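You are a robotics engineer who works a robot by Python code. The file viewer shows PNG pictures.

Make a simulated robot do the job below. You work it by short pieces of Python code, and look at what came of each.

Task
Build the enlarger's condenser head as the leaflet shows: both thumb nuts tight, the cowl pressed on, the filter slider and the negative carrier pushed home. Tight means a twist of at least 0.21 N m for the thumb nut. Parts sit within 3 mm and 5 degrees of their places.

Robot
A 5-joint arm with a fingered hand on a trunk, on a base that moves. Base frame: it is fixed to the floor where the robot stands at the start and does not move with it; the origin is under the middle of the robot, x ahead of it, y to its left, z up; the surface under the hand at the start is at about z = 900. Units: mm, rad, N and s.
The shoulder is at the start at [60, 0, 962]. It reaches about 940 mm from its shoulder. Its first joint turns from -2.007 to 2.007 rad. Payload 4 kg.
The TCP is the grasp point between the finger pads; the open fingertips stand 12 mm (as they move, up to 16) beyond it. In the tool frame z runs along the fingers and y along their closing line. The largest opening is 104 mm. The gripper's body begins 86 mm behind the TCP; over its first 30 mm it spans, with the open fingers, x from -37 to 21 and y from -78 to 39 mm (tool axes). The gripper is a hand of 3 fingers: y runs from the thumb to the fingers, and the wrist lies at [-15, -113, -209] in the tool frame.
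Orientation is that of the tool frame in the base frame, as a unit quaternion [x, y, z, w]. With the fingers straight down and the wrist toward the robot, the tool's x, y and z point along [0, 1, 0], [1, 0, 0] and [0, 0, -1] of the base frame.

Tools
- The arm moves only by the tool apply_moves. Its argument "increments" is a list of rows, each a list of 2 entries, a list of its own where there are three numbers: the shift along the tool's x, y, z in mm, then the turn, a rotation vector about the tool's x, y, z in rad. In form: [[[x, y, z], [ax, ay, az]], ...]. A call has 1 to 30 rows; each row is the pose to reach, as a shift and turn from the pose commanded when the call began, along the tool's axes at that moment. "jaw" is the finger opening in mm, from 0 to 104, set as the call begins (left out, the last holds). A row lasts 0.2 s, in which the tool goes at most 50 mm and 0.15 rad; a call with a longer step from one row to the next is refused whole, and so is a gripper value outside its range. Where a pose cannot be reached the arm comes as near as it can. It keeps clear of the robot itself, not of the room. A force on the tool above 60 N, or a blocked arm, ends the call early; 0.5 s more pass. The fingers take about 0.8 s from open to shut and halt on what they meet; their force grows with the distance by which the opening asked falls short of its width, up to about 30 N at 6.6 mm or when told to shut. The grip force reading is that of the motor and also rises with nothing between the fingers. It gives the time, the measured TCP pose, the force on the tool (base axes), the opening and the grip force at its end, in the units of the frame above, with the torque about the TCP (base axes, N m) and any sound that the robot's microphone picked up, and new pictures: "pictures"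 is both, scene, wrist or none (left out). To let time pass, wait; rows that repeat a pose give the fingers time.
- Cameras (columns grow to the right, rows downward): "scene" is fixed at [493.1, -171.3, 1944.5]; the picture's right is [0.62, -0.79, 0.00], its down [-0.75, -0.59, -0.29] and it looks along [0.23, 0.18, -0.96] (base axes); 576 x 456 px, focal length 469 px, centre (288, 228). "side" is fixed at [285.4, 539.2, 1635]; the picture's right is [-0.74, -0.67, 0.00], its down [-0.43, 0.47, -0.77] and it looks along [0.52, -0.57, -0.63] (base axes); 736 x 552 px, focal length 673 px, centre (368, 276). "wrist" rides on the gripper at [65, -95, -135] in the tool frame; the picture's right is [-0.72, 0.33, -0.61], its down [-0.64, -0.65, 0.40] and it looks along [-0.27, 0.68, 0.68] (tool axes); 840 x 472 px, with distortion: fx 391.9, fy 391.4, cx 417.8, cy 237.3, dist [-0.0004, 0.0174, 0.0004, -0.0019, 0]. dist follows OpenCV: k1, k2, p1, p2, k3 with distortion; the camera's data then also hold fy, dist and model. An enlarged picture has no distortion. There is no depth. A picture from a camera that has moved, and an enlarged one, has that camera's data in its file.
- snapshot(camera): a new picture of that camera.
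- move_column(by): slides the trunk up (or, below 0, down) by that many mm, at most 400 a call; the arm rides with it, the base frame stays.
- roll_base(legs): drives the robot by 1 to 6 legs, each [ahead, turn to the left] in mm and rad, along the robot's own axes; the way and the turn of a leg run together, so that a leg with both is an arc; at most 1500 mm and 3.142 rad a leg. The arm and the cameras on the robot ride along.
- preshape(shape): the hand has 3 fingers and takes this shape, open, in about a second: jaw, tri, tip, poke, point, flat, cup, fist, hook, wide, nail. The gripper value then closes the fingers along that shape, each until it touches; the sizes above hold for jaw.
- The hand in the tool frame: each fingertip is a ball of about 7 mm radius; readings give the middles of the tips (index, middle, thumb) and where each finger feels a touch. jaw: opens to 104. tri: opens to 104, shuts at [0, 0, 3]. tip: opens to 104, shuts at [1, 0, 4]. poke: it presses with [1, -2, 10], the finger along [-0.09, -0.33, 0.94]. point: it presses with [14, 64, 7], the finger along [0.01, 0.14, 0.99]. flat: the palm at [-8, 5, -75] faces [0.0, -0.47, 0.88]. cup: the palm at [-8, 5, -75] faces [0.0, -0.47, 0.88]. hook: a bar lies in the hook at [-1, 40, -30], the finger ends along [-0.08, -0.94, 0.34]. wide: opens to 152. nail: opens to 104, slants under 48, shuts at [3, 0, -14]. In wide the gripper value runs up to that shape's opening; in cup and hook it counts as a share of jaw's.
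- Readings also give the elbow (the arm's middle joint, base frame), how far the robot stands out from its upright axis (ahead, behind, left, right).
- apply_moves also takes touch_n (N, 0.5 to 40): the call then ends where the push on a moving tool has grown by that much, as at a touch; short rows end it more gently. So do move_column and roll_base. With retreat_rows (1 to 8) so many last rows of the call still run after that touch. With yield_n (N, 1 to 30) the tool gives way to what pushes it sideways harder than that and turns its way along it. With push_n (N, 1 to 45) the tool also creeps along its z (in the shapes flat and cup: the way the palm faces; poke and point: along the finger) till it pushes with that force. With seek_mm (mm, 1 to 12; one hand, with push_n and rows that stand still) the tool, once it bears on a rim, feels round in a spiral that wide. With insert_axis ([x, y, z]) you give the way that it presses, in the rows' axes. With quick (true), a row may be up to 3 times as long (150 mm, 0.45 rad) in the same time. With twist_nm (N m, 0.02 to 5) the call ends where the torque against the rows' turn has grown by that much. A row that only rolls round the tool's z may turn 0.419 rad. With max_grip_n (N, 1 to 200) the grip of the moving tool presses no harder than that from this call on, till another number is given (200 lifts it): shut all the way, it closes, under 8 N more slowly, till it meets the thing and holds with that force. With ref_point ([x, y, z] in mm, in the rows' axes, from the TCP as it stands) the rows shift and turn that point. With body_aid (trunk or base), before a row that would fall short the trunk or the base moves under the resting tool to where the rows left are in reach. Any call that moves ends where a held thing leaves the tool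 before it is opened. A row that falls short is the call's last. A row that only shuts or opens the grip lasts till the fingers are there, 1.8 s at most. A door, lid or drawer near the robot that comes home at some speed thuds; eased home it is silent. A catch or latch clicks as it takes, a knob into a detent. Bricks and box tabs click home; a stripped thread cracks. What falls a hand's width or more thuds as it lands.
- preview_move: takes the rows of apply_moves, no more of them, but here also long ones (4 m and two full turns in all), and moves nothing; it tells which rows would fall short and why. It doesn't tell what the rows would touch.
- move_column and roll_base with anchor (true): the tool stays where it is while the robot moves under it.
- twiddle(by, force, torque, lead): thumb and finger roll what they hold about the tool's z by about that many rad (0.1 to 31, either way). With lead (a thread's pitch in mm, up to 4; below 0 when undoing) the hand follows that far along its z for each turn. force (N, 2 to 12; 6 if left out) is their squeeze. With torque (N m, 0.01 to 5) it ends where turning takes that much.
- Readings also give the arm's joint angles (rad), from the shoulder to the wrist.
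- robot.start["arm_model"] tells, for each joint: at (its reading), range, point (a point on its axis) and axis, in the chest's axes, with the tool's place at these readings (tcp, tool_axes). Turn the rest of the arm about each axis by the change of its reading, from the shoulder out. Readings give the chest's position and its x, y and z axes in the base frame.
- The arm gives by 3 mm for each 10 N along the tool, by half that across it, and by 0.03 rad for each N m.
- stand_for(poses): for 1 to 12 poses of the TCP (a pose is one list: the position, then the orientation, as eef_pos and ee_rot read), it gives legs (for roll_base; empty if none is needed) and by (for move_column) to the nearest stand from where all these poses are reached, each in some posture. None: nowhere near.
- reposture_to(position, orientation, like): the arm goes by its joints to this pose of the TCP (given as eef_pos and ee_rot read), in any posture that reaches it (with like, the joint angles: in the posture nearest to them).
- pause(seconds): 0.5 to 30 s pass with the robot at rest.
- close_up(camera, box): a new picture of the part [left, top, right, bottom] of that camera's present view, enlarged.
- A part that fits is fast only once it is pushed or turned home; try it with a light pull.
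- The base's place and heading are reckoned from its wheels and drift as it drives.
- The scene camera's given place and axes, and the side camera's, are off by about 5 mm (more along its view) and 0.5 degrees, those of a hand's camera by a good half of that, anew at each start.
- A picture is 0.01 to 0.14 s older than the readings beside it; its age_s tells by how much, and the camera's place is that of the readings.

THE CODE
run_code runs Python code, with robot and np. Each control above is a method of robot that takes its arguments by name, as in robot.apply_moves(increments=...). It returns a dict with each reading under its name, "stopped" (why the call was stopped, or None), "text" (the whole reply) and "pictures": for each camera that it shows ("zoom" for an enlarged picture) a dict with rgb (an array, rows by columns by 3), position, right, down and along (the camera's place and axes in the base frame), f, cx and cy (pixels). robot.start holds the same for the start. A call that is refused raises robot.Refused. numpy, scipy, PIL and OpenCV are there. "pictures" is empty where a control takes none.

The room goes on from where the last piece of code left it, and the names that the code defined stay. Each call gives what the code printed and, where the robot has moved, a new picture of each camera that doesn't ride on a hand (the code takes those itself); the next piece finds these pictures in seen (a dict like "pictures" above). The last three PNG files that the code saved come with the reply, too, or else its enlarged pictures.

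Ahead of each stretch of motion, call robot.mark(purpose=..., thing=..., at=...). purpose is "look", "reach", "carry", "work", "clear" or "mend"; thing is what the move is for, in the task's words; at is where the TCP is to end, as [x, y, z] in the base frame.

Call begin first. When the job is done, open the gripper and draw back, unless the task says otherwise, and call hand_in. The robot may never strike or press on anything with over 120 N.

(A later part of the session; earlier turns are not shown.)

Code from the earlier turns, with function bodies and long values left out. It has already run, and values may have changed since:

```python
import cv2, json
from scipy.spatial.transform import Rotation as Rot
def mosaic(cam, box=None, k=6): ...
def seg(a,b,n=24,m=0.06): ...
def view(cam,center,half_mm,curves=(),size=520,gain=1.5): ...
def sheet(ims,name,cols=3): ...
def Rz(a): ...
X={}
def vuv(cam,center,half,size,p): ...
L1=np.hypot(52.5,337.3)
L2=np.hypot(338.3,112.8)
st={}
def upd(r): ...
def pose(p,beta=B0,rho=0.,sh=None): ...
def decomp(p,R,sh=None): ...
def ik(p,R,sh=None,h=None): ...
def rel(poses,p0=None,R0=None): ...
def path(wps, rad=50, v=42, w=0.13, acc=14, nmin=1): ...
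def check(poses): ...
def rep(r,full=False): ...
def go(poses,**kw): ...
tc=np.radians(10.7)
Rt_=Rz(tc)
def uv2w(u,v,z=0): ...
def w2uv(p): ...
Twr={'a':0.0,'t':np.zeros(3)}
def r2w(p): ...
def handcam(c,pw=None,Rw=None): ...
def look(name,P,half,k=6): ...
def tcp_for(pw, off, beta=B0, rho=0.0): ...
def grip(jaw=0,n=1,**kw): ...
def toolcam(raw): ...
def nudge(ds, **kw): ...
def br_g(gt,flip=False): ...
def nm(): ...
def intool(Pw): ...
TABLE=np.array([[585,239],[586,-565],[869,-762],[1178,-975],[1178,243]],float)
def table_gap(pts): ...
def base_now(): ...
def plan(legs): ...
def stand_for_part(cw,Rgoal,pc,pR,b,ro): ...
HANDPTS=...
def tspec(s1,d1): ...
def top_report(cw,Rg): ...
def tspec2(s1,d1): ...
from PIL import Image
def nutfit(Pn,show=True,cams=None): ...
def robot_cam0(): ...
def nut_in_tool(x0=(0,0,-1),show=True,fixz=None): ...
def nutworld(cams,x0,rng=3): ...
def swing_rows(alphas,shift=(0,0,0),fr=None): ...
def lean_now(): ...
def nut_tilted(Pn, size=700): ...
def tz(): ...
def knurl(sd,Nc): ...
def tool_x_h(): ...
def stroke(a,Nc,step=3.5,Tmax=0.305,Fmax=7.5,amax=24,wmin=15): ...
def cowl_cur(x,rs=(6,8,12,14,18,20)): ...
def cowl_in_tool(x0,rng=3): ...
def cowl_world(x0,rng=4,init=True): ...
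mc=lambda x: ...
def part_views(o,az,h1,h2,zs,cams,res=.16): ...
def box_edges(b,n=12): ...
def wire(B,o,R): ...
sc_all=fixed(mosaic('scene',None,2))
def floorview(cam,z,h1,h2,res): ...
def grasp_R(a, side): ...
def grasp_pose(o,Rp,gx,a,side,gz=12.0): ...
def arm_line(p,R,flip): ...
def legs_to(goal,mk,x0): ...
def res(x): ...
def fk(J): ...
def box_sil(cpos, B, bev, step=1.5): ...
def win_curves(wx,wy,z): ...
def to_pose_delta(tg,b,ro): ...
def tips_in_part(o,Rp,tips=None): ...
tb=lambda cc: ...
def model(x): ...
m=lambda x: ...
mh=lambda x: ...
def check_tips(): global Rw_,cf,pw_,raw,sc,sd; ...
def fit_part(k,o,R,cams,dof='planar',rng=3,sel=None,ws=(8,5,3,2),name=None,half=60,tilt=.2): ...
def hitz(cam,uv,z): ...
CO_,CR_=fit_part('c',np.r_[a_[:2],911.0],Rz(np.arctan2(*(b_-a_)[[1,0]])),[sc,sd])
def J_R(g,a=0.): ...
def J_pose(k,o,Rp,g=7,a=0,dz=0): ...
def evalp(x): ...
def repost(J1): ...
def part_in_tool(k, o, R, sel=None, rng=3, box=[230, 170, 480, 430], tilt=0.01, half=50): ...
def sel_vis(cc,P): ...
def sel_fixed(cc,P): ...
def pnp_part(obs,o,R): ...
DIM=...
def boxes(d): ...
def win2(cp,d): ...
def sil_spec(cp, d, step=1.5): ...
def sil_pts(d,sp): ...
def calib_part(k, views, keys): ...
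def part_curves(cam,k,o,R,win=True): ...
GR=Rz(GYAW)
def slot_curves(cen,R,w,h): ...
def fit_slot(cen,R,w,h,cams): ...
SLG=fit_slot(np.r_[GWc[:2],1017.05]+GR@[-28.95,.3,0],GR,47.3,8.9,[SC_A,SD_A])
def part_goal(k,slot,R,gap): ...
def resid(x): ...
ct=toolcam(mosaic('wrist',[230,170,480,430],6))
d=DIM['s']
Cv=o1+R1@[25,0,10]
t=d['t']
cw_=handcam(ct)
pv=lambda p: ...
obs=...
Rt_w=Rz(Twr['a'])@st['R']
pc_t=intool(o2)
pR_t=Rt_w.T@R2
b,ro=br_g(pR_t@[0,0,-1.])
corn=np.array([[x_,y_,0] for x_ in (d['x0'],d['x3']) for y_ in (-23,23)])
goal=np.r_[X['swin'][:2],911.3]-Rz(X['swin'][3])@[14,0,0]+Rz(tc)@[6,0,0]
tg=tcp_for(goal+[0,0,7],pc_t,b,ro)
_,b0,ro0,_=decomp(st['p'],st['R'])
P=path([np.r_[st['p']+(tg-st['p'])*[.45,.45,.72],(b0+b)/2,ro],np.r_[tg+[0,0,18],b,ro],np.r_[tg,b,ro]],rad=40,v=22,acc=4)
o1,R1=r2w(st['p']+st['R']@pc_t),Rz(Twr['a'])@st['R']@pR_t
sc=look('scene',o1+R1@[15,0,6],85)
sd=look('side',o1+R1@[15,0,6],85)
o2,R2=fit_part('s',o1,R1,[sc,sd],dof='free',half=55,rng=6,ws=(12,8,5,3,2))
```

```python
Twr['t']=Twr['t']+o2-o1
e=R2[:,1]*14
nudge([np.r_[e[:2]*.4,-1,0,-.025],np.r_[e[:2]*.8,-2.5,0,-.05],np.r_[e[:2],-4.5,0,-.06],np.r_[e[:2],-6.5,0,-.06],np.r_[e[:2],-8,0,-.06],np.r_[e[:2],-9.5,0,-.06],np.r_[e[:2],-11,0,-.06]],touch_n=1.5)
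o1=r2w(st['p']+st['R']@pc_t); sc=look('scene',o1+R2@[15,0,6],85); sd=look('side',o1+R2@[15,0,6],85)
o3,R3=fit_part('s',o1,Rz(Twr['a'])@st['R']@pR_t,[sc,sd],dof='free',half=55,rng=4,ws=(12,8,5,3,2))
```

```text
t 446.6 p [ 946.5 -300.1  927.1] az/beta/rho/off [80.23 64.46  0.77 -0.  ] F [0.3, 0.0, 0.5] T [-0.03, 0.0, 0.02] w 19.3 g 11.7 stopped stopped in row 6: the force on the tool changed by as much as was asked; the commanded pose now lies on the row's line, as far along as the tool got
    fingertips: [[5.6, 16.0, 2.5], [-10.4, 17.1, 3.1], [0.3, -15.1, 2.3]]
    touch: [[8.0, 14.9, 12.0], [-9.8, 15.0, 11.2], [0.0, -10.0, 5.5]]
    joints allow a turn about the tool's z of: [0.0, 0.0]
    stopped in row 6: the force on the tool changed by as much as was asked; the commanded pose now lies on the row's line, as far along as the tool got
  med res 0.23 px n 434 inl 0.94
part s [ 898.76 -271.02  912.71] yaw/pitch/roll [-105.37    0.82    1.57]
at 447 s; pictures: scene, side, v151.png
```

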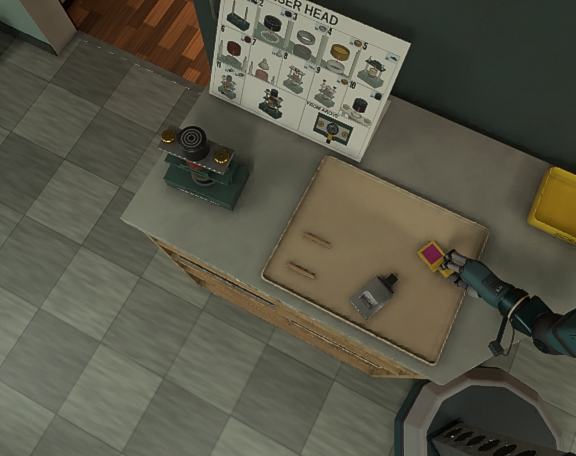

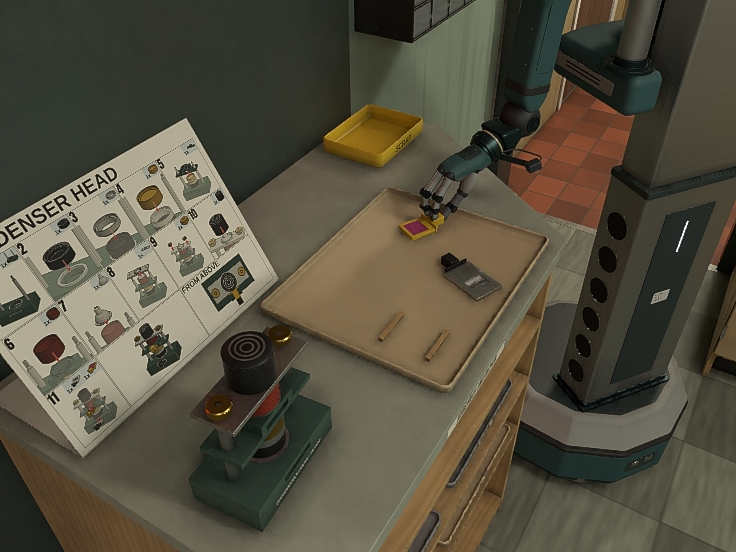

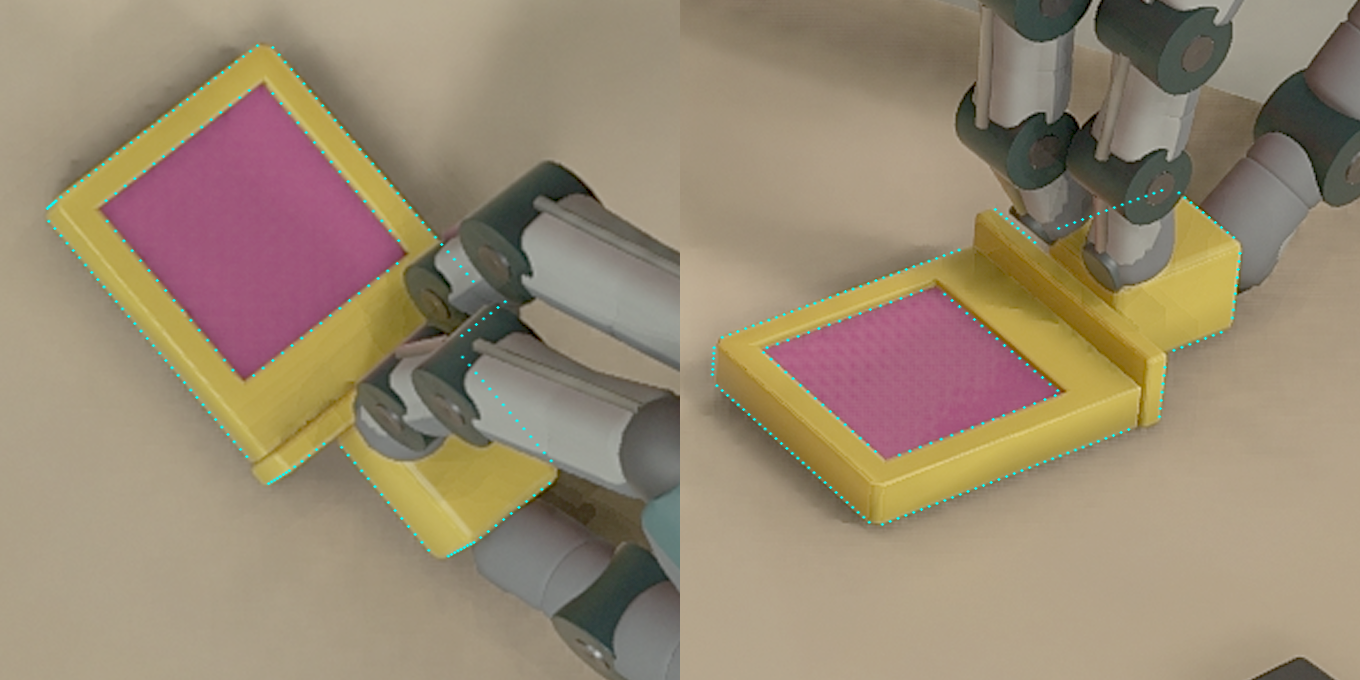

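```python
d=DIM['s']; Q=o3+R3@[33,0,17]
edge=[seg(o3+R3@[d['x2'],-10,18],o3+R3@[d['x2'],10,18],21,0),seg(o3+R3@[d['x2'],-10,14.6],o3+R3@[d['x2'],10,14.6],11,0)]
ct=toolcam(mosaic('wrist',[300,220,460,380],6))
sheet([view(sd,Q,16,edge,700,1.9),view(ct,[-2,14,9],18,[],700,1.7)],nm(),2)
pc_t=intool(o3); pR_t=(Rz(Twr['a'])@st['R']).T@R3
print(((np.array(st['fingertips'])-pc_t)@pR_t).round(1)); print(((np.array(st['touch'])-pc_t)@pR_t).round(1))
```

```text
[[35.4 -7.  25. ]
 [33.8  9.  24.3]
 [63.2 -1.6 11. ]]
[[32.2 -9.8 16.1]
 [32.   8.  16.2]
 [57.2 -1.4 10.5]]
at 447 s; pictures: v152.png
```

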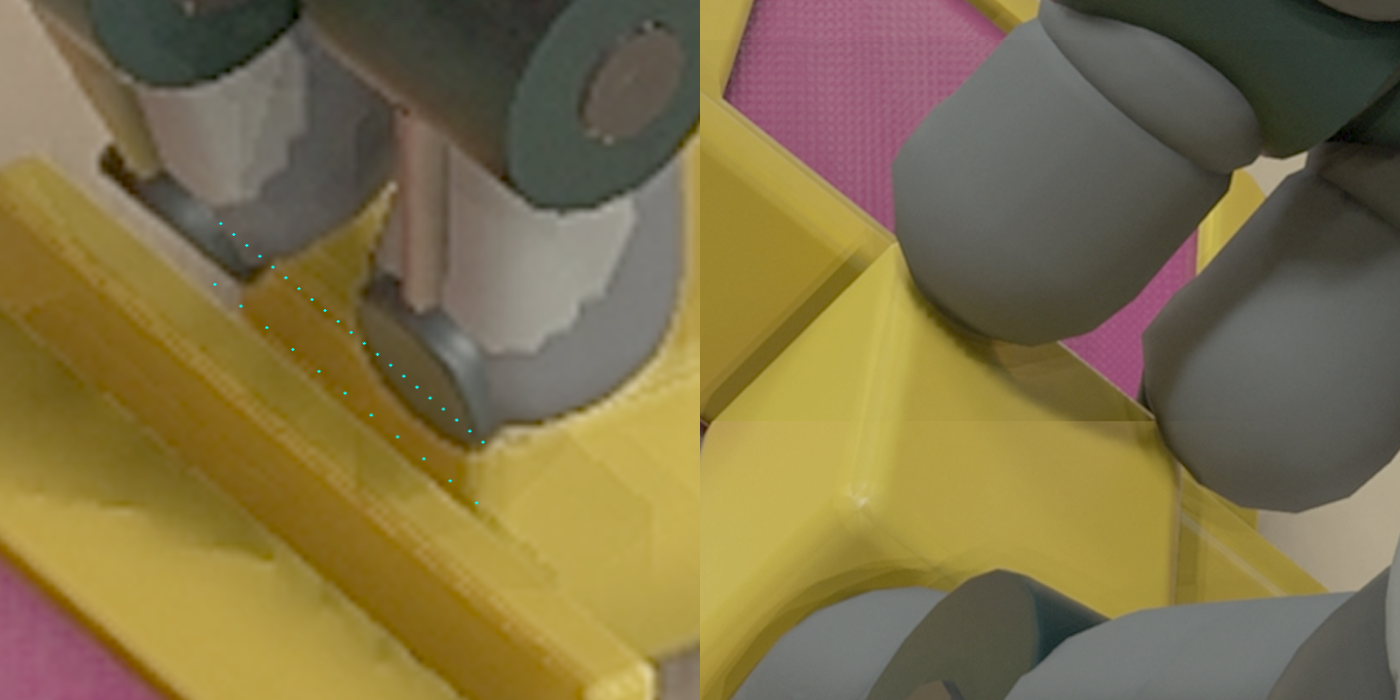

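```python
def pivot_rows(off,steps):
    # steps: (world shift of the pivot, dbeta, drho); pivot given in the tool frame
    az,b,ro,_=decomp(st['p'],st['R']); R0=pose(st['p'],b,ro); pc=r2w(st['p']+R0@np.asarray(off,float)); rows=[]; P=[]
    for s,db,dr in steps:
        p=tcp_for(pc+np.asarray(s,float),off,b+db,ro+dr); R=pose(p,b+db,ro+dr); P.append((p,R))
        rows.append([(R0.T@(p-st['p'])).round(3).tolist(),Rot.from_matrix(R0.T@R).as_rotvec().round(5).tolist()])
    return rows,P
def pivot(off,steps,**kw):
    rows,P=pivot_rows(off,steps); r=upd(robot.apply_moves(increments=rows,**kw)); rep(r); return r
g5=np.radians(-5.5)
pivot([-2.4,16.5,3],[([0,0,0],0,0),([0,0,0],0,0),([0,0,-.3],g5*.4,0),([0,0,-1],g5*.8,0),([0,0,-1.6],g5,0),([0,0,-1.6],g5,0)],jaw=25)
sc=look('scene',o3+R3@[15,0,6],85); sd=look('side',o3+R3@[15,0,6],85)
o4,R4=fit_part('s',np.r_[o3[:2],911.5],Rz(np.radians(-105.4)),[sc,sd],dof='free',half=55,rng=3)
print(tips_in_part(o4,R4).round(1))
sheet([view(sd,o4+R4@[44,0,16],26,[],700,1.9),view(sc,o4+R4@[44,0,16],26,[],700,1.9)],nm(),2)
```

```text
t 448.5 p [ 946.  -299.7  927.4] az/beta/rho/off [80.2  59.04  0.78  0.22] F [0.7, -0.6, 2.2] T [0.04, -0.05, 0.0] w 27.6 g 0.1 stopped None
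    fingertips: [[6.4, 19.1, 4.4], [-11.3, 19.8, 4.3], [0.2, -20.3, 2.2]]
    touch: [-, [-11.1, 17.6, 10.0], -]
    joints allow a turn about the tool's z of: [0.0, 0.0]
  med res 0.23 px n 433 inl 0.94
part s [ 897.85 -269.91  911.27] yaw/pitch/roll [-104.47   -0.37   -0.03]
[[32.3 -8.5 23.8]
 [31.6  9.2 23.9]
 [69.5 -2.1 10.7]]
at 449 s; pictures: scene, side, v153.png, v154.png
```

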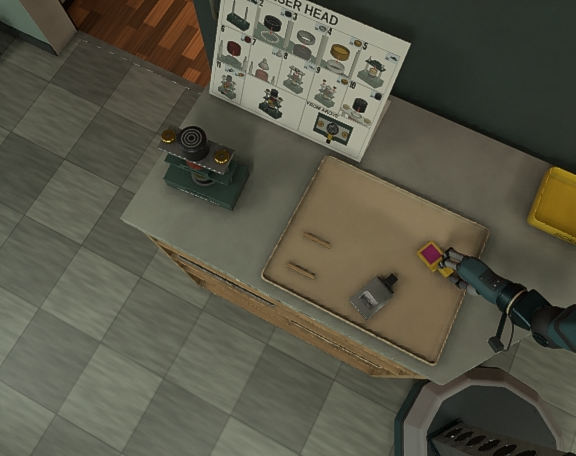

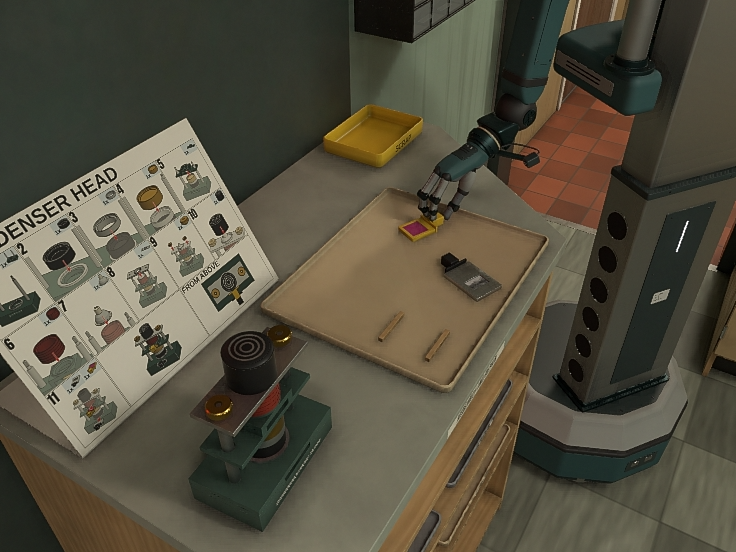

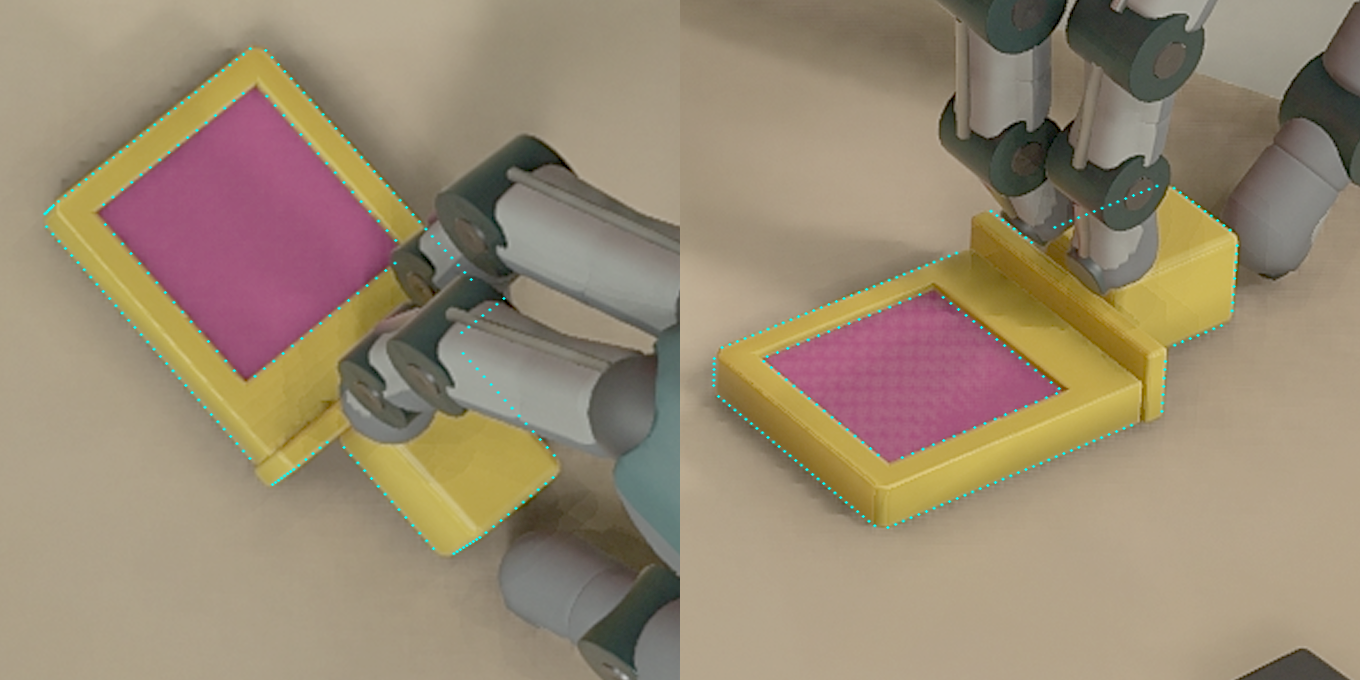

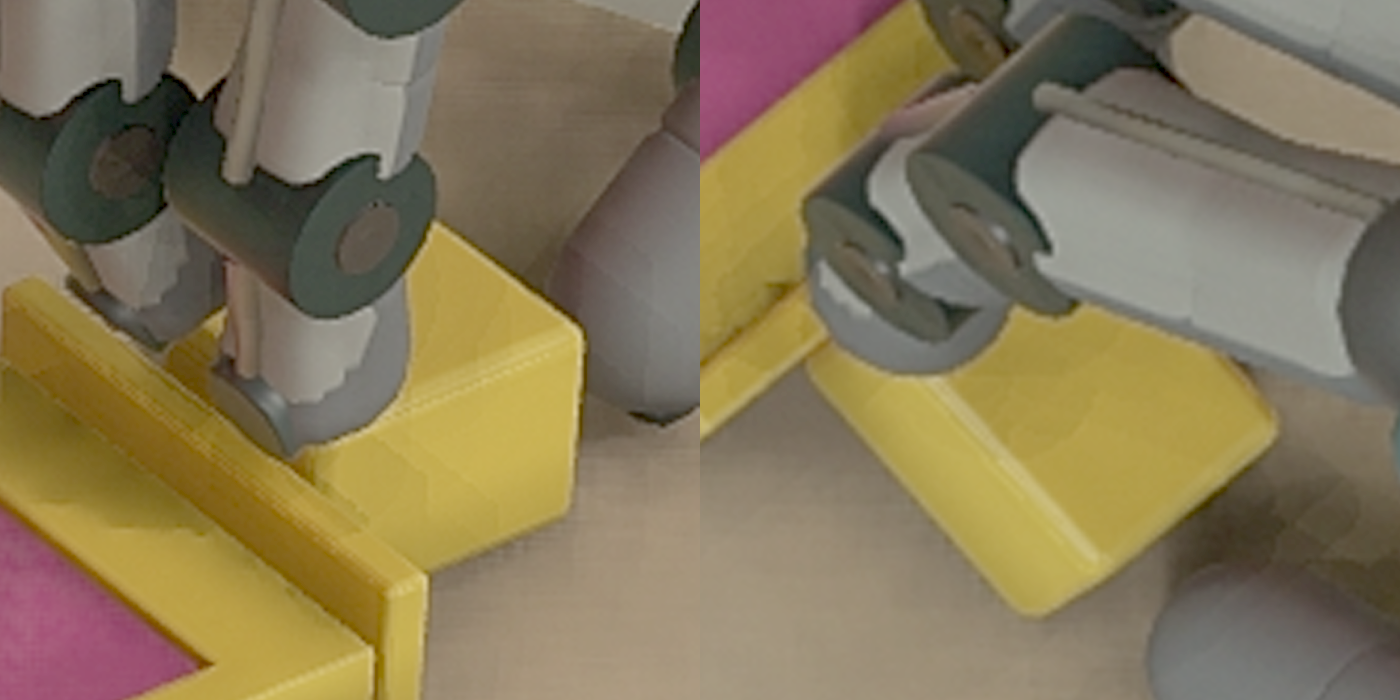

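```python
import inspect
print(st['text'])
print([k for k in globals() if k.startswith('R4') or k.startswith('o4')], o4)
sc=look('scene',o4+[0,0,10],90); sd=look('side',o4+[0,0,10],90)
R4_=globals().get('R4')
o5,R5=fit_part('s',o4,R4_,[sc,sd],dof='planar',rng=2)
print(tips_in_part(o5,R5))
```

```text
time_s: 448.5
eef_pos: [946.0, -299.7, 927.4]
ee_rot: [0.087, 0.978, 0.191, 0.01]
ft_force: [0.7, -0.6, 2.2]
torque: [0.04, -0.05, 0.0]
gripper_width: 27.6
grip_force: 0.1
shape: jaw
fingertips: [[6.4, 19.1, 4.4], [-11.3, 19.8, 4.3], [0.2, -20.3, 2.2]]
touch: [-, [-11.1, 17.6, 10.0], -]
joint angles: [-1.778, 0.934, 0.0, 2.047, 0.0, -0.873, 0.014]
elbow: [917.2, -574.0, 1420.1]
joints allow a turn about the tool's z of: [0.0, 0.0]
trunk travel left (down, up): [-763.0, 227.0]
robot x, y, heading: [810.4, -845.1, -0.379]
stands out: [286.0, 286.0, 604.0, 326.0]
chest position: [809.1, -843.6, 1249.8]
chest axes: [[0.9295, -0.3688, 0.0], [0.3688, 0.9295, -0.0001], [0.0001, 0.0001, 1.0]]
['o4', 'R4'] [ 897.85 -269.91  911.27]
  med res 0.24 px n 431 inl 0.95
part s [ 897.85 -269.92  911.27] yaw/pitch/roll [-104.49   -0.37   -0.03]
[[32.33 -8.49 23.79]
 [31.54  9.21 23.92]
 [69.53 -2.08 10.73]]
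at 449 s; pictures: v155.png
```

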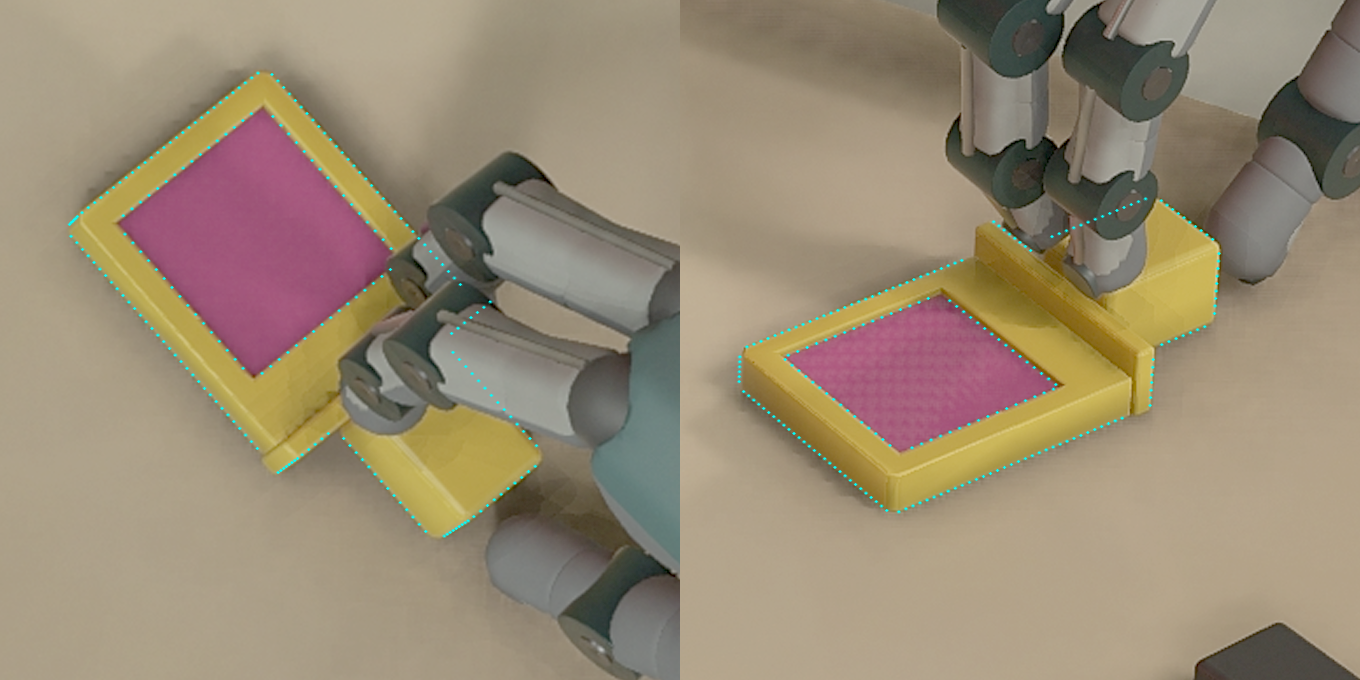

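```python
robot.mark(purpose='reach',thing='filter slider',at=st['p'].tolist())
r=grip(0,3,max_grip_n=13)
sc=look('scene',o5+[0,0,10],90); sd=look('side',o5+[0,0,10],90)
o6,R6=fit_part('s',o5,R5,[sc,sd],dof='free',rng=2)
print(tips_in_part(o6,R6))
```

```text
t 450.0 p [ 945.7 -296.8  928.3] az/beta/rho/off [80.36 59.17  0.62  0.02] F [0.4, 3.1, 4.1] T [0.08, -0.09, -0.01] w 18.0 g 13.3 stopped None
    mean force: [-0.07, 1.82, 4.55]
    fingertips: [[6.4, 13.9, 3.5], [-10.9, 16.2, 3.7], [-0.1, -15.1, 2.3]]
    touch: [[7.8, 14.4, 11.1], [-10.3, 14.7, 11.0], [0.4, -9.8, 3.7]]
    joints allow a turn about the tool's z of: [0.0, 0.0]
  med res 0.24 px n 432 inl 0.93
part s [ 897.65 -270.35  911.27] yaw/pitch/roll [-104.11   -0.34   -0.07]
[[34.16 -9.47 23.58]
 [31.88  7.83 24.13]
 [61.38 -2.93 13.53]]
at 450 s; pictures: scene, side, v156.png
```

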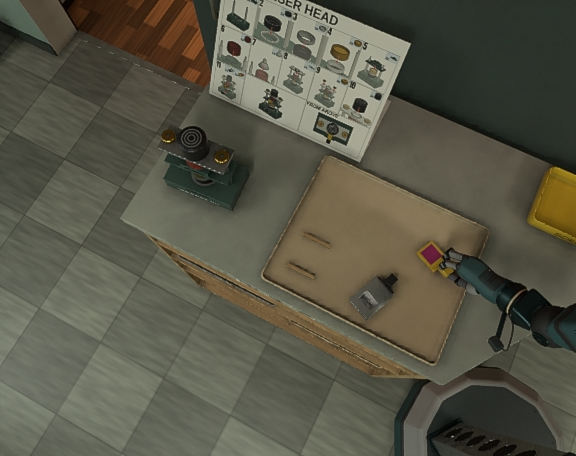

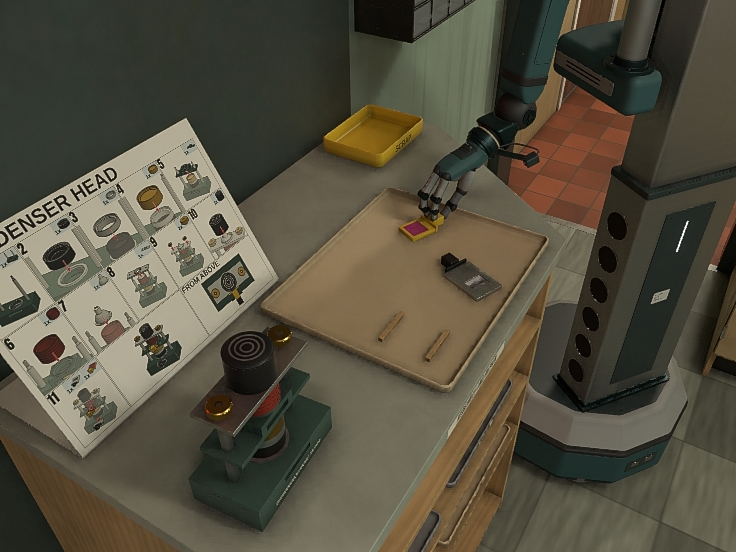

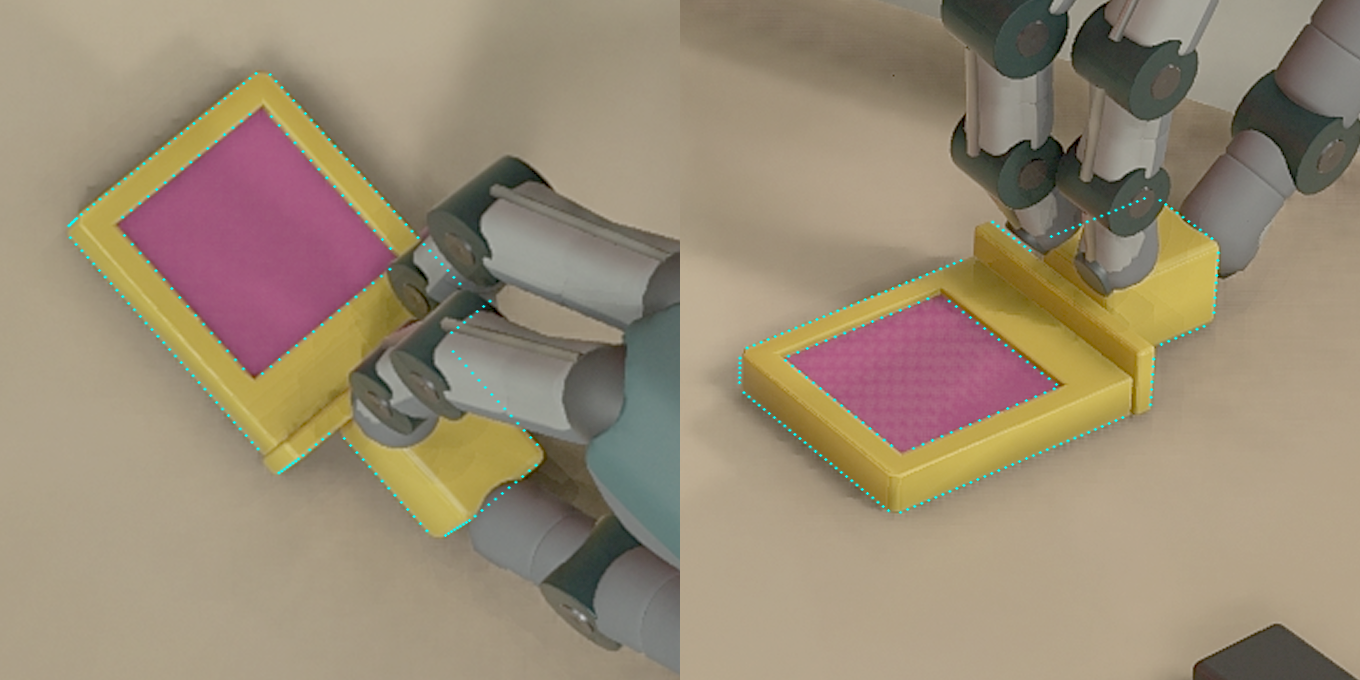

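```python
robot.mark(purpose='carry',thing='filter slider',at=[690,250,1020])
def partpose_pred(): 
    Rt=Rz(Twr['a'])@st['R']; return r2w(st['p'])+Rt@pc_t, Rt@pR_t
def setheld(o,R):
    global pc_t,pR_t
    Rt=Rz(Twr['a'])@st['R']; pc_t=Rt.T@(o-r2w(st['p'])); pR_t=Rt.T@R
    print('pc_t',pc_t,'level at',np.degrees(br_g(pR_t@[0,0,-1.])))
setheld(o6,R6)
r=nudge([[0,0,2],[0,0,5],[0,0,9],[0,0,13],[0,0,15]])
op,Rp=partpose_pred()
sc=look('scene',op+[0,0,10],90); sd=look('side',op+[0,0,10],90)
o7,R7=fit_part('s',op,Rp,[sc,sd],dof='free',rng=3)
print(tips_in_part(o7,R7)); setheld(o7,R7)
```

```text
pc_t [-3.41 36.42 38.27] level at [59.51  0.55]
t 451.5 p [ 946.2 -300.9  942.4] az/beta/rho/off [80.27 58.72  0.63 -0.01] F [-0.1, -0.7, 0.0] T [-0.02, 0.01, -0.01] w 17.8 g 12.9 stopped None
    fingertips: [[6.4, 13.9, 3.5], [-10.9, 16.2, 3.7], [-0.1, -15.1, 2.3]]
    touch: [[8.3, 14.1, 9.8], [-11.7, 14.5, 11.3], [-0.8, -10.8, 3.8]]
    joints allow a turn about the tool's z of: [0.0, 0.0]
  med res 0.22 px n 433 inl 0.94
part s [ 896.1  -272.73  923.55] yaw/pitch/roll [-103.14   -1.21   -0.52]
[[35.66 -8.08 24.68]
 [33.71  9.25 25.38]
 [62.92 -1.97 14.48]]
pc_t [-1.17 37.23 40.16] level at [59.94  0.03]
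at 451 s; pictures: scene, side, v157.png
```

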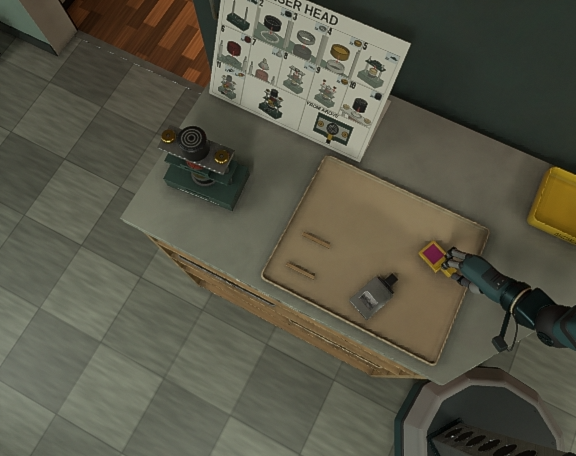

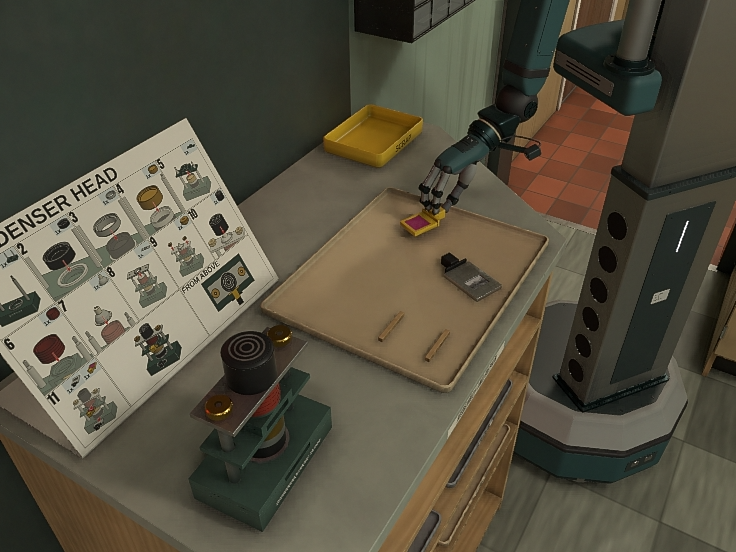

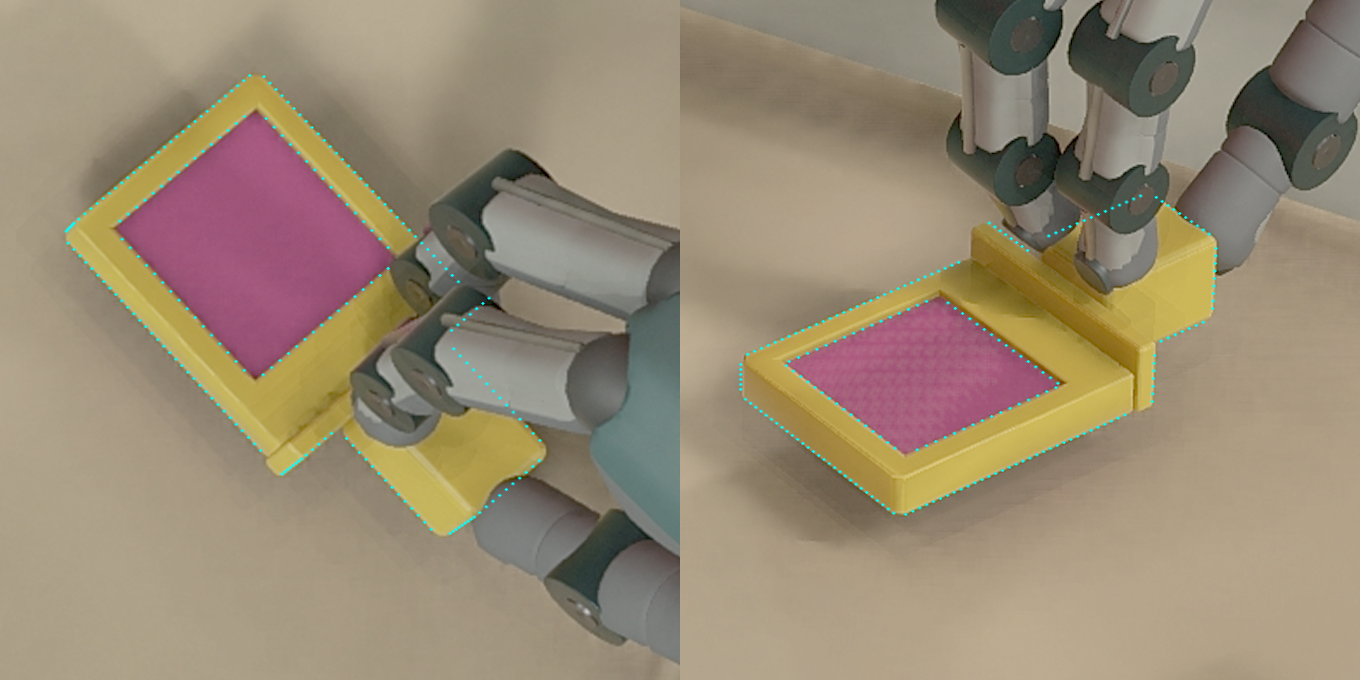

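```python
b_s,ro_s=br_g(pR_t@[0,0,-1.])
for gap in (20,0,-50):
    og,Rg_=part_goal('s',SLG,GR,gap)
    p,R,w,az=stand_for_part(og,Rg_,pc_t,pR_t,b_s,ro_s)
    print(gap,'tcp uv',w2uv(p),'wrist uv',w2uv(w),'az table',np.degrees(az-tc))
print('shoulder now uv',w2uv(r2w(st['sh'])),'base',base_now(), 'L1,L2',L1,L2)
og,Rg_=part_goal('s',SLG,GR,20); p,R,w,az=stand_for_part(og,Rg_,pc_t,pR_t,b_s,ro_s)
wu=w2uv(w); a=az-tc
for u in (240,200,160,140,120,100,60):
    d=(wu[0]-u)/np.cos(a); sh=np.array([u,wu[1]-d*np.sin(a)])
    out=[]
    for zs in (1250,1350,1450):
        shw=uv2w(sh[0],sh[1],zs)
        Js=[]
        for gap in (40,-52):
            og,Rg_=part_goal('s',SLG,GR,gap); p2,R2,w2,az2=stand_for_part(og,Rg_,pc_t,pR_t,b_s,ro_s)
            J,dd,off=ik(p2,R2,sh=shw,h=np.radians(-68)+tc); Js.append((J.round(2),round(dd)))
        print(sh.round(0),zs,Js)
print(w2uv(r2w(st['p'])), w2uv(o7), w2uv(CO_))
```

```text
20 tcp uv [ 640.     96.39 1035.22] wrist uv [ 456.16   67.31 1183.65] az table 4.359241969080134
0 tcp uv [ 659.91   98.19 1035.22] wrist uv [ 476.07   69.12 1183.65] az table 4.359241969080134
-50 tcp uv [ 709.71  102.7  1035.22] wrist uv [ 525.87   73.62 1183.65] az table 4.359241969080134
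shoulder now uv [  587.34 -1004.66  1254.4 ] base (np.float64(538.9604704308086), np.float64(-969.182668041334), np.float64(-0.6327555606235294)) L1,L2 341.3613041924934 356.61005313927984
[240.  51.] 1250 [(array([-1.26,  0.45,  2.75, -1.1 , -0.  ]), 208), (array([-1.27,  0.51,  2.48, -0.89,  0.  ]), 296)]
[240.  51.] 1350 [(array([-1.26,  0.91,  2.6 , -1.42, -0.  ]), 258), (array([-1.27,  0.87,  2.36, -1.14,  0.  ]), 333)]
[240.  51.] 1450 [(array([-1.26,  1.28,  2.37, -1.55, -0.  ]), 331), (array([-1.27,  1.2 ,  2.16, -1.27,  0.  ]), 393)]
[200.  48.] 1250 [(array([-1.26,  0.47,  2.64, -1.01, -0.  ]), 246), (array([-1.27,  0.55,  2.35, -0.81,  0.  ]), 336)]
[200.  48.] 1350 [(array([-1.26,  0.88,  2.5 , -1.29, -0.  ]), 289), (array([-1.27,  0.88,  2.24, -1.03,  0.  ]), 369)]
[200.  48.] 1450 [(array([-1.26,  1.23,  2.29, -1.42, -0.  ]), 356), (array([-1.27,  1.19,  2.05, -1.15,  0.  ]), 423)]
[160.  45.] 1250 [(array([-1.26,  0.5 ,  2.52, -0.92, -0.  ]), 285), (array([-1.27,  0.6 ,  2.22, -0.73,  0.  ]), 375)]
[160.  45.] 1350 [(array([-1.26,  0.87,  2.39, -1.17, -0.  ]), 323), (array([-1.27,  0.9 ,  2.12, -0.93,  0.  ]), 405)]
[160.  45.] 1450 [(array([-1.26,  1.21,  2.19, -1.3 , -0.  ]), 384), (array([-1.27,  1.2 ,  1.94, -1.04,  0.  ]), 455)]
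[140.  43.] 1250 [(array([-1.26,  0.52,  2.45, -0.87,  0.  ]), 304), (array([-1.27,  0.63,  2.15, -0.69,  0.  ]), 395)]
[140.  43.] 1350 [(array([-1.26,  0.87,  2.34, -1.11,  0.  ]), 340), (array([-1.27,  0.92,  2.05, -0.88,  0.  ]), 423)]
[140.  43.] 1450 [(array([-1.26,  1.2 ,  2.14, -1.24,  0.  ]), 399), (array([-1.27,  1.21,  1.87, -0.99,  0.  ]), 472)]
[120.  42.] 1250 [(array([-1.26,  0.54,  2.39, -0.83,  0.  ]), 324), (array([-1.27,  0.66,  2.09, -0.65,  0.  ]), 414)]
[120.  42.] 1350 [(array([-1.26,  0.88,  2.28, -1.06,  0.  ]), 358), (array([-1.27,  0.93,  1.99, -0.83,  0.  ]), 442)]
[120.  42.] 1450 [(array([-1.26,  1.19,  2.09, -1.19,  0.  ]), 414), (array([-1.27,  1.22,  1.81, -0.93,  0.  ]), 488)]
[100.  40.] 1250 [(array([-1.26,  0.56,  2.33, -0.79,  0.  ]), 344), (array([-1.27,  0.69,  2.01, -0.61,  0.  ]), 434)]
[100.  40.] 1350 [(array([-1.26,  0.88,  2.22, -1.01,  0.  ]), 376), (array([-1.27,  0.96,  1.92, -0.78,  0.  ]), 460)]
[100.  40.] 1450 [(array([-1.26,  1.19,  2.03, -1.13,  0.  ]), 430), (array([-1.27,  1.23,  1.74, -0.88,  0.  ]), 505)]
[60. 37.] 1250 [(array([-1.26,  0.61,  2.19, -0.71,  0.  ]), 383), (array([-1.27,  0.75,  1.86, -0.52,  0.  ]), 474)]
[60. 37.] 1350 [(array([-1.26,  0.91,  2.09, -0.9 ,  0.  ]), 412), (array([-1.27,  1.  ,  1.77, -0.68,  0.  ]), 498)]
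[60. 37.] 1450 [(array([-1.26,  1.2 ,  1.91, -1.02,  0.  ]), 462), (array([-1.27,  1.27,  1.59, -0.77,  0.  ]), 540)]
[ 808.37 -478.89  947.1 ] [ 829.88 -434.36  923.55] [ 672.41 -350.13  911.  ]
at 451 s; pictures: none, as the robot has not moved
```

```python
import matplotlib
print('mpl')
```

```text
Traceback (most recent call last):
  File "code175", line 1, in <module>
    import matplotlib
ModuleNotFoundError: No module named 'matplotlib'
at 451 s; pictures: none, as the robot has not moved
```

```python
def drawplan(pts,j1,rad,name,extra=[]):
    im=np.full((900,1000,3),255,np.uint8); T=lambda u,v:(int((400-v)*0.55),int((1250-u)*0.55))
    cv2.polylines(im,[np.array([T(*q) for q in TABLE])],True,(0,0,0),2)
    cv2.circle(im,T(761,105),int(60*.55),(0,120,0),2); cv2.circle(im,T(672,-350),15,(90,90,90),2)
    cv2.rectangle(im,T(940,-570),T(1080,-720),(220,180,0),2)
    out=[]
    for i,(u,v,h) in enumerate(pts):
        sh=np.array([u,v])+60*np.array([np.cos(h),np.sin(h)]); d=np.array([np.cos(h-j1),np.sin(h-j1)]); q=sh+(rad+45)*d
        m=cv2.pointPolygonTest(TABLE.astype('f4'),(float(q[0]),float(q[1])),True); out.append((*q,m))
        cv2.circle(im,T(*q),2,(255,0,0),-1); cv2.circle(im,T(u,v),2,(0,0,255),-1)
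        if i%20==19 or i==0: cv2.line(im,T(*sh),T(*q),(150,150,150),1); cv2.circle(im,T(u,v),int(296*.55),(200,200,255),1)
    for q in extra: cv2.circle(im,T(*q[:2]),4,(255,0,255),-1)
    Image.fromarray(im).save(name); out=np.array(out); print('min margin on bench %.0f'%out[:,2].min(),'end',out[-1]); return out
shg=np.array([170,45.5]); hg=np.radians(-68); goal=np.r_[shg-60*np.array([np.cos(hg),np.sin(hg)]),-68]
L=legs_to(goal,lambda x:[[-233,0],[x[0],x[1]],[x[2],x[3]]],[-308,-1,-660,.45]); pts=plan(L)
o_=drawplan(pts,np.radians(-74),480,nm())
print(o_[::10].round(0))
```

```text
[[-233.0, 0.0], [-315.9, -1.065], [-668.5, 0.5109]] res [-0.  0.  0.]
end [147.51 101.17] -68.0 shoulder [169.99  45.54] gap 15
min margin on bench -142 end [692.11 100.4  106.94]
[[ 998. -680.  141.]
 [ 951. -645.  142.]
 [ 904. -611.  144.]
 [ 857. -576.  145.]
 [ 816. -553.  141.]
 [ 816. -631.   77.]
 [ 795. -705.    4.]
 [ 756. -772.  -73.]
 [ 712. -799. -120.]
 [ 750. -569.   90.]
 [ 758. -336.  172.]
 [ 737. -104.  151.]]
at 451 s; pictures: v158.png
```

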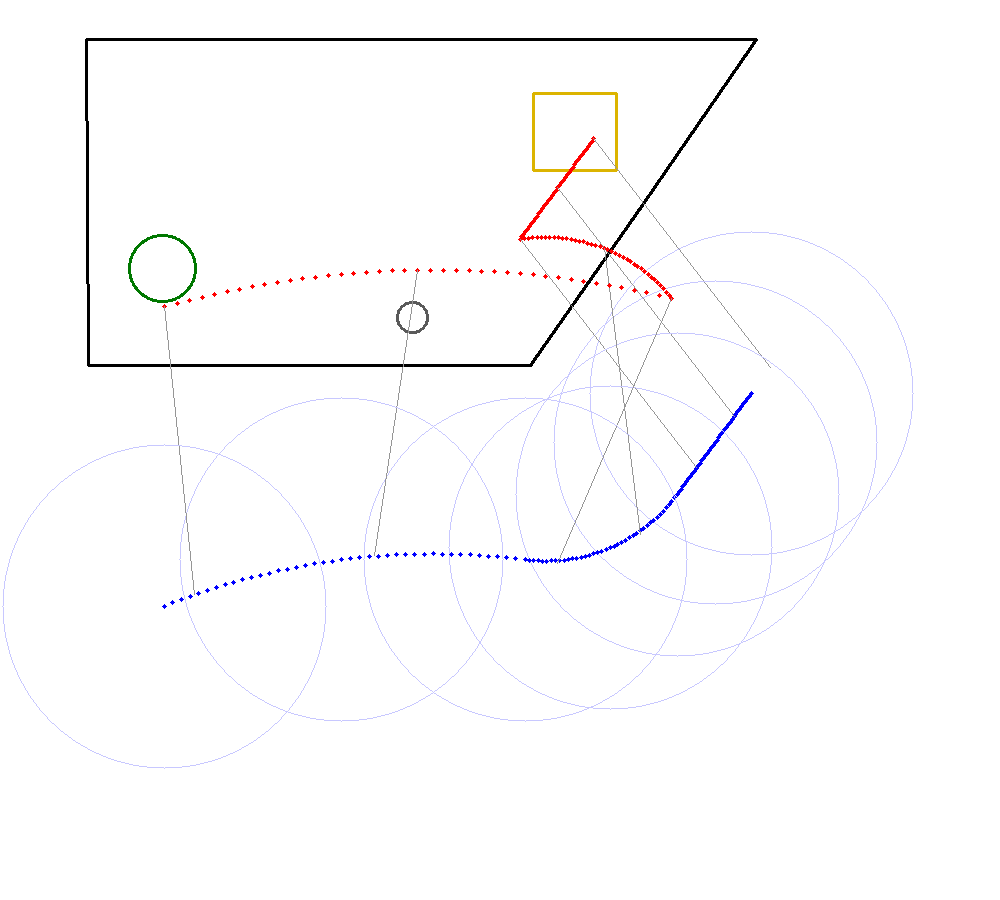

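```python
shg=np.array([150,44.]); hg=np.radians(-68); goal=np.r_[shg-60*np.array([np.cos(hg),np.sin(hg)]),-68]
L=legs_to(goal,lambda x:[[-233,0],[x[0],x[1]],[x[2],x[3]]],[-308,-1,-660,.45]); pts=plan(L)
print([round(table_gap(pts[i:i+2])) for i in range(0,120,8)])
o_=drawplan(pts,np.radians(-101.8),570,nm())
print(o_[::8].round(0))
```

```text
[[-233.0, 0.0], [-316.3, -1.0238], [-668.9, 0.4698]] res [ 0. -0. -0.]
end [127.48  99.62] -68.0 shoulder [149.96  43.99] gap 26
[30, 29, 28, 28, 28, 29, 34, 37, 39, 37, 27, 27, 30, 47, 80]
min margin on bench -147 end [ 660.99  386.15 -146.64]
[[ 837. -441.  245.]
 [ 800. -414.  214.]
 [ 762. -386.  176.]
 [ 725. -359.  139.]
 [ 687. -331.  101.]
 [ 661. -310.   75.]
 [ 714. -342.  128.]
 [ 759. -383.  173.]
 [ 795. -433.  209.]
 [ 819. -489.  195.]
 [ 833. -518.  179.]
 [ 831. -328.  246.]
 [ 813. -138.  227.]
 [ 776.   49.  191.]
 [ 722.  231.    9.]]
at 451 s; pictures: v159.png
```

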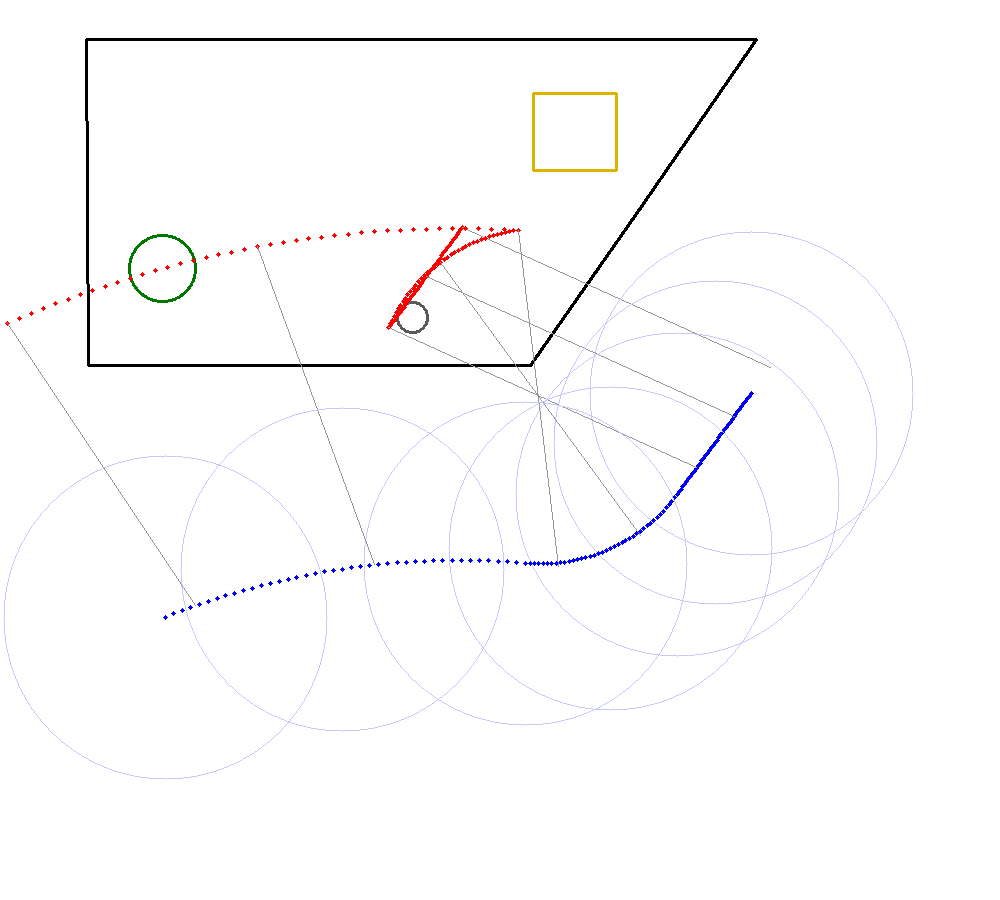

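```python
p1=st['p']+Rz(-Twr['a'])@(Rt_@np.array([8,-4,33.]))
P=path([np.r_[p1,b_s,ro_s]],v=16,acc=5); assert check(P)
pv=robot.preview_move(increments=rel(P)); print(pv['text'][:300])
f=0.45; La=[L[0],L[1],[round(L[2][0]*f,1),round(L[2][1]*f,4)]]; print(La)
```

```text
rows 5 ok jmin [-1.78  0.79  2.08 -0.84  0.  ] jmax [-1.76  0.87  2.12 -0.82  0.01] dmax 416
every row is in reach
fingertips at the last pose, as now bent (base frame): [[952.0, -287.0, 976.0], [970.0, -287.0, 977.0], [953.0, -315.0, 967.0]]
[[-233.0, 0.0], [-316.3, -1.0238], [-301.0, 0.2114]]
at 451 s; pictures: scene, side
```

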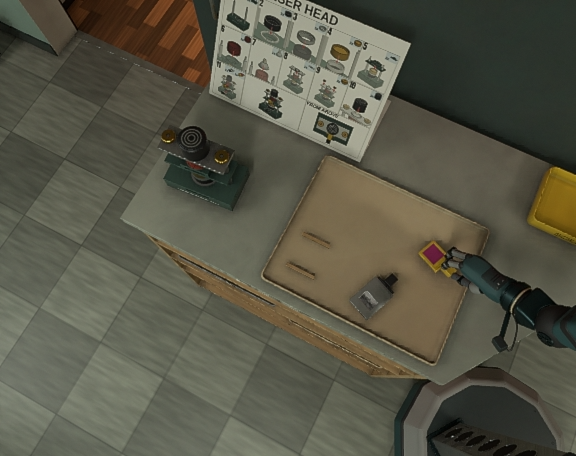

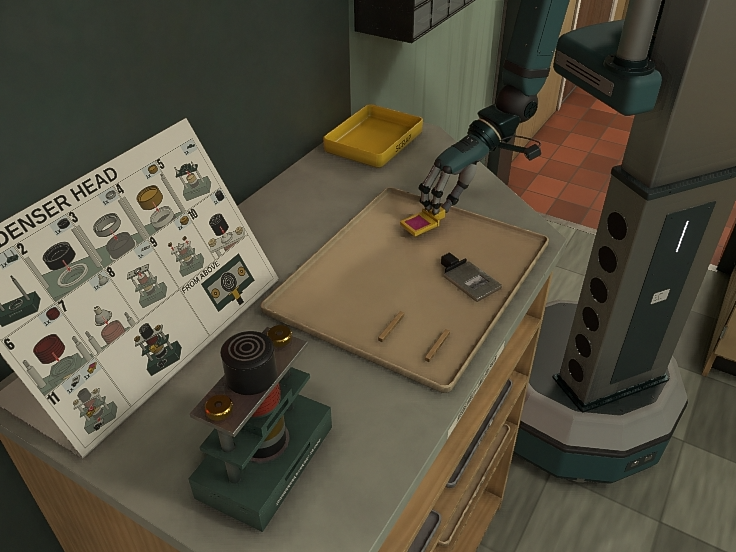

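```python
r=go(P)
op,Rp=partpose_pred()
sc=look('scene',op+[0,0,10],90); sd=look('side',op+[0,0,10],90)
o7,R7=fit_part('s',op,Rp,[sc,sd],dof='free',rng=3)
print(tips_in_part(o7,R7)); setheld(o7,R7)
```

```text
t 452.8 p [ 955.7 -303.   973.7] az/beta/rho/off [79.25 59.71 -0.1   0.19] F [0.1, 0.7, -0.9] T [-0.04, 0.0, 0.0] w 17.8 g 12.9 stopped None
    fingertips: [[6.4, 13.9, 3.5], [-10.9, 16.2, 3.7], [-0.1, -15.1, 2.3]]
    touch: [[7.5, 14.4, 10.6], [-11.9, 14.0, 10.5], [-0.2, -11.2, 4.2]]
    joints allow a turn about the tool's z of: [0.0, 0.0]
  med res 0.24 px n 433 inl 0.92
part s [ 905.17 -275.96  957.31] yaw/pitch/roll [-103.64   -0.1    -0.06]
[[34.68 -7.34 23.16]
 [32.73  9.99 23.88]
 [61.97 -1.21 13.03]]
pc_t [-0.43 36.98 38.34] level at [59.81 -0.06]
at 453 s; pictures: scene, side, v160.png
```

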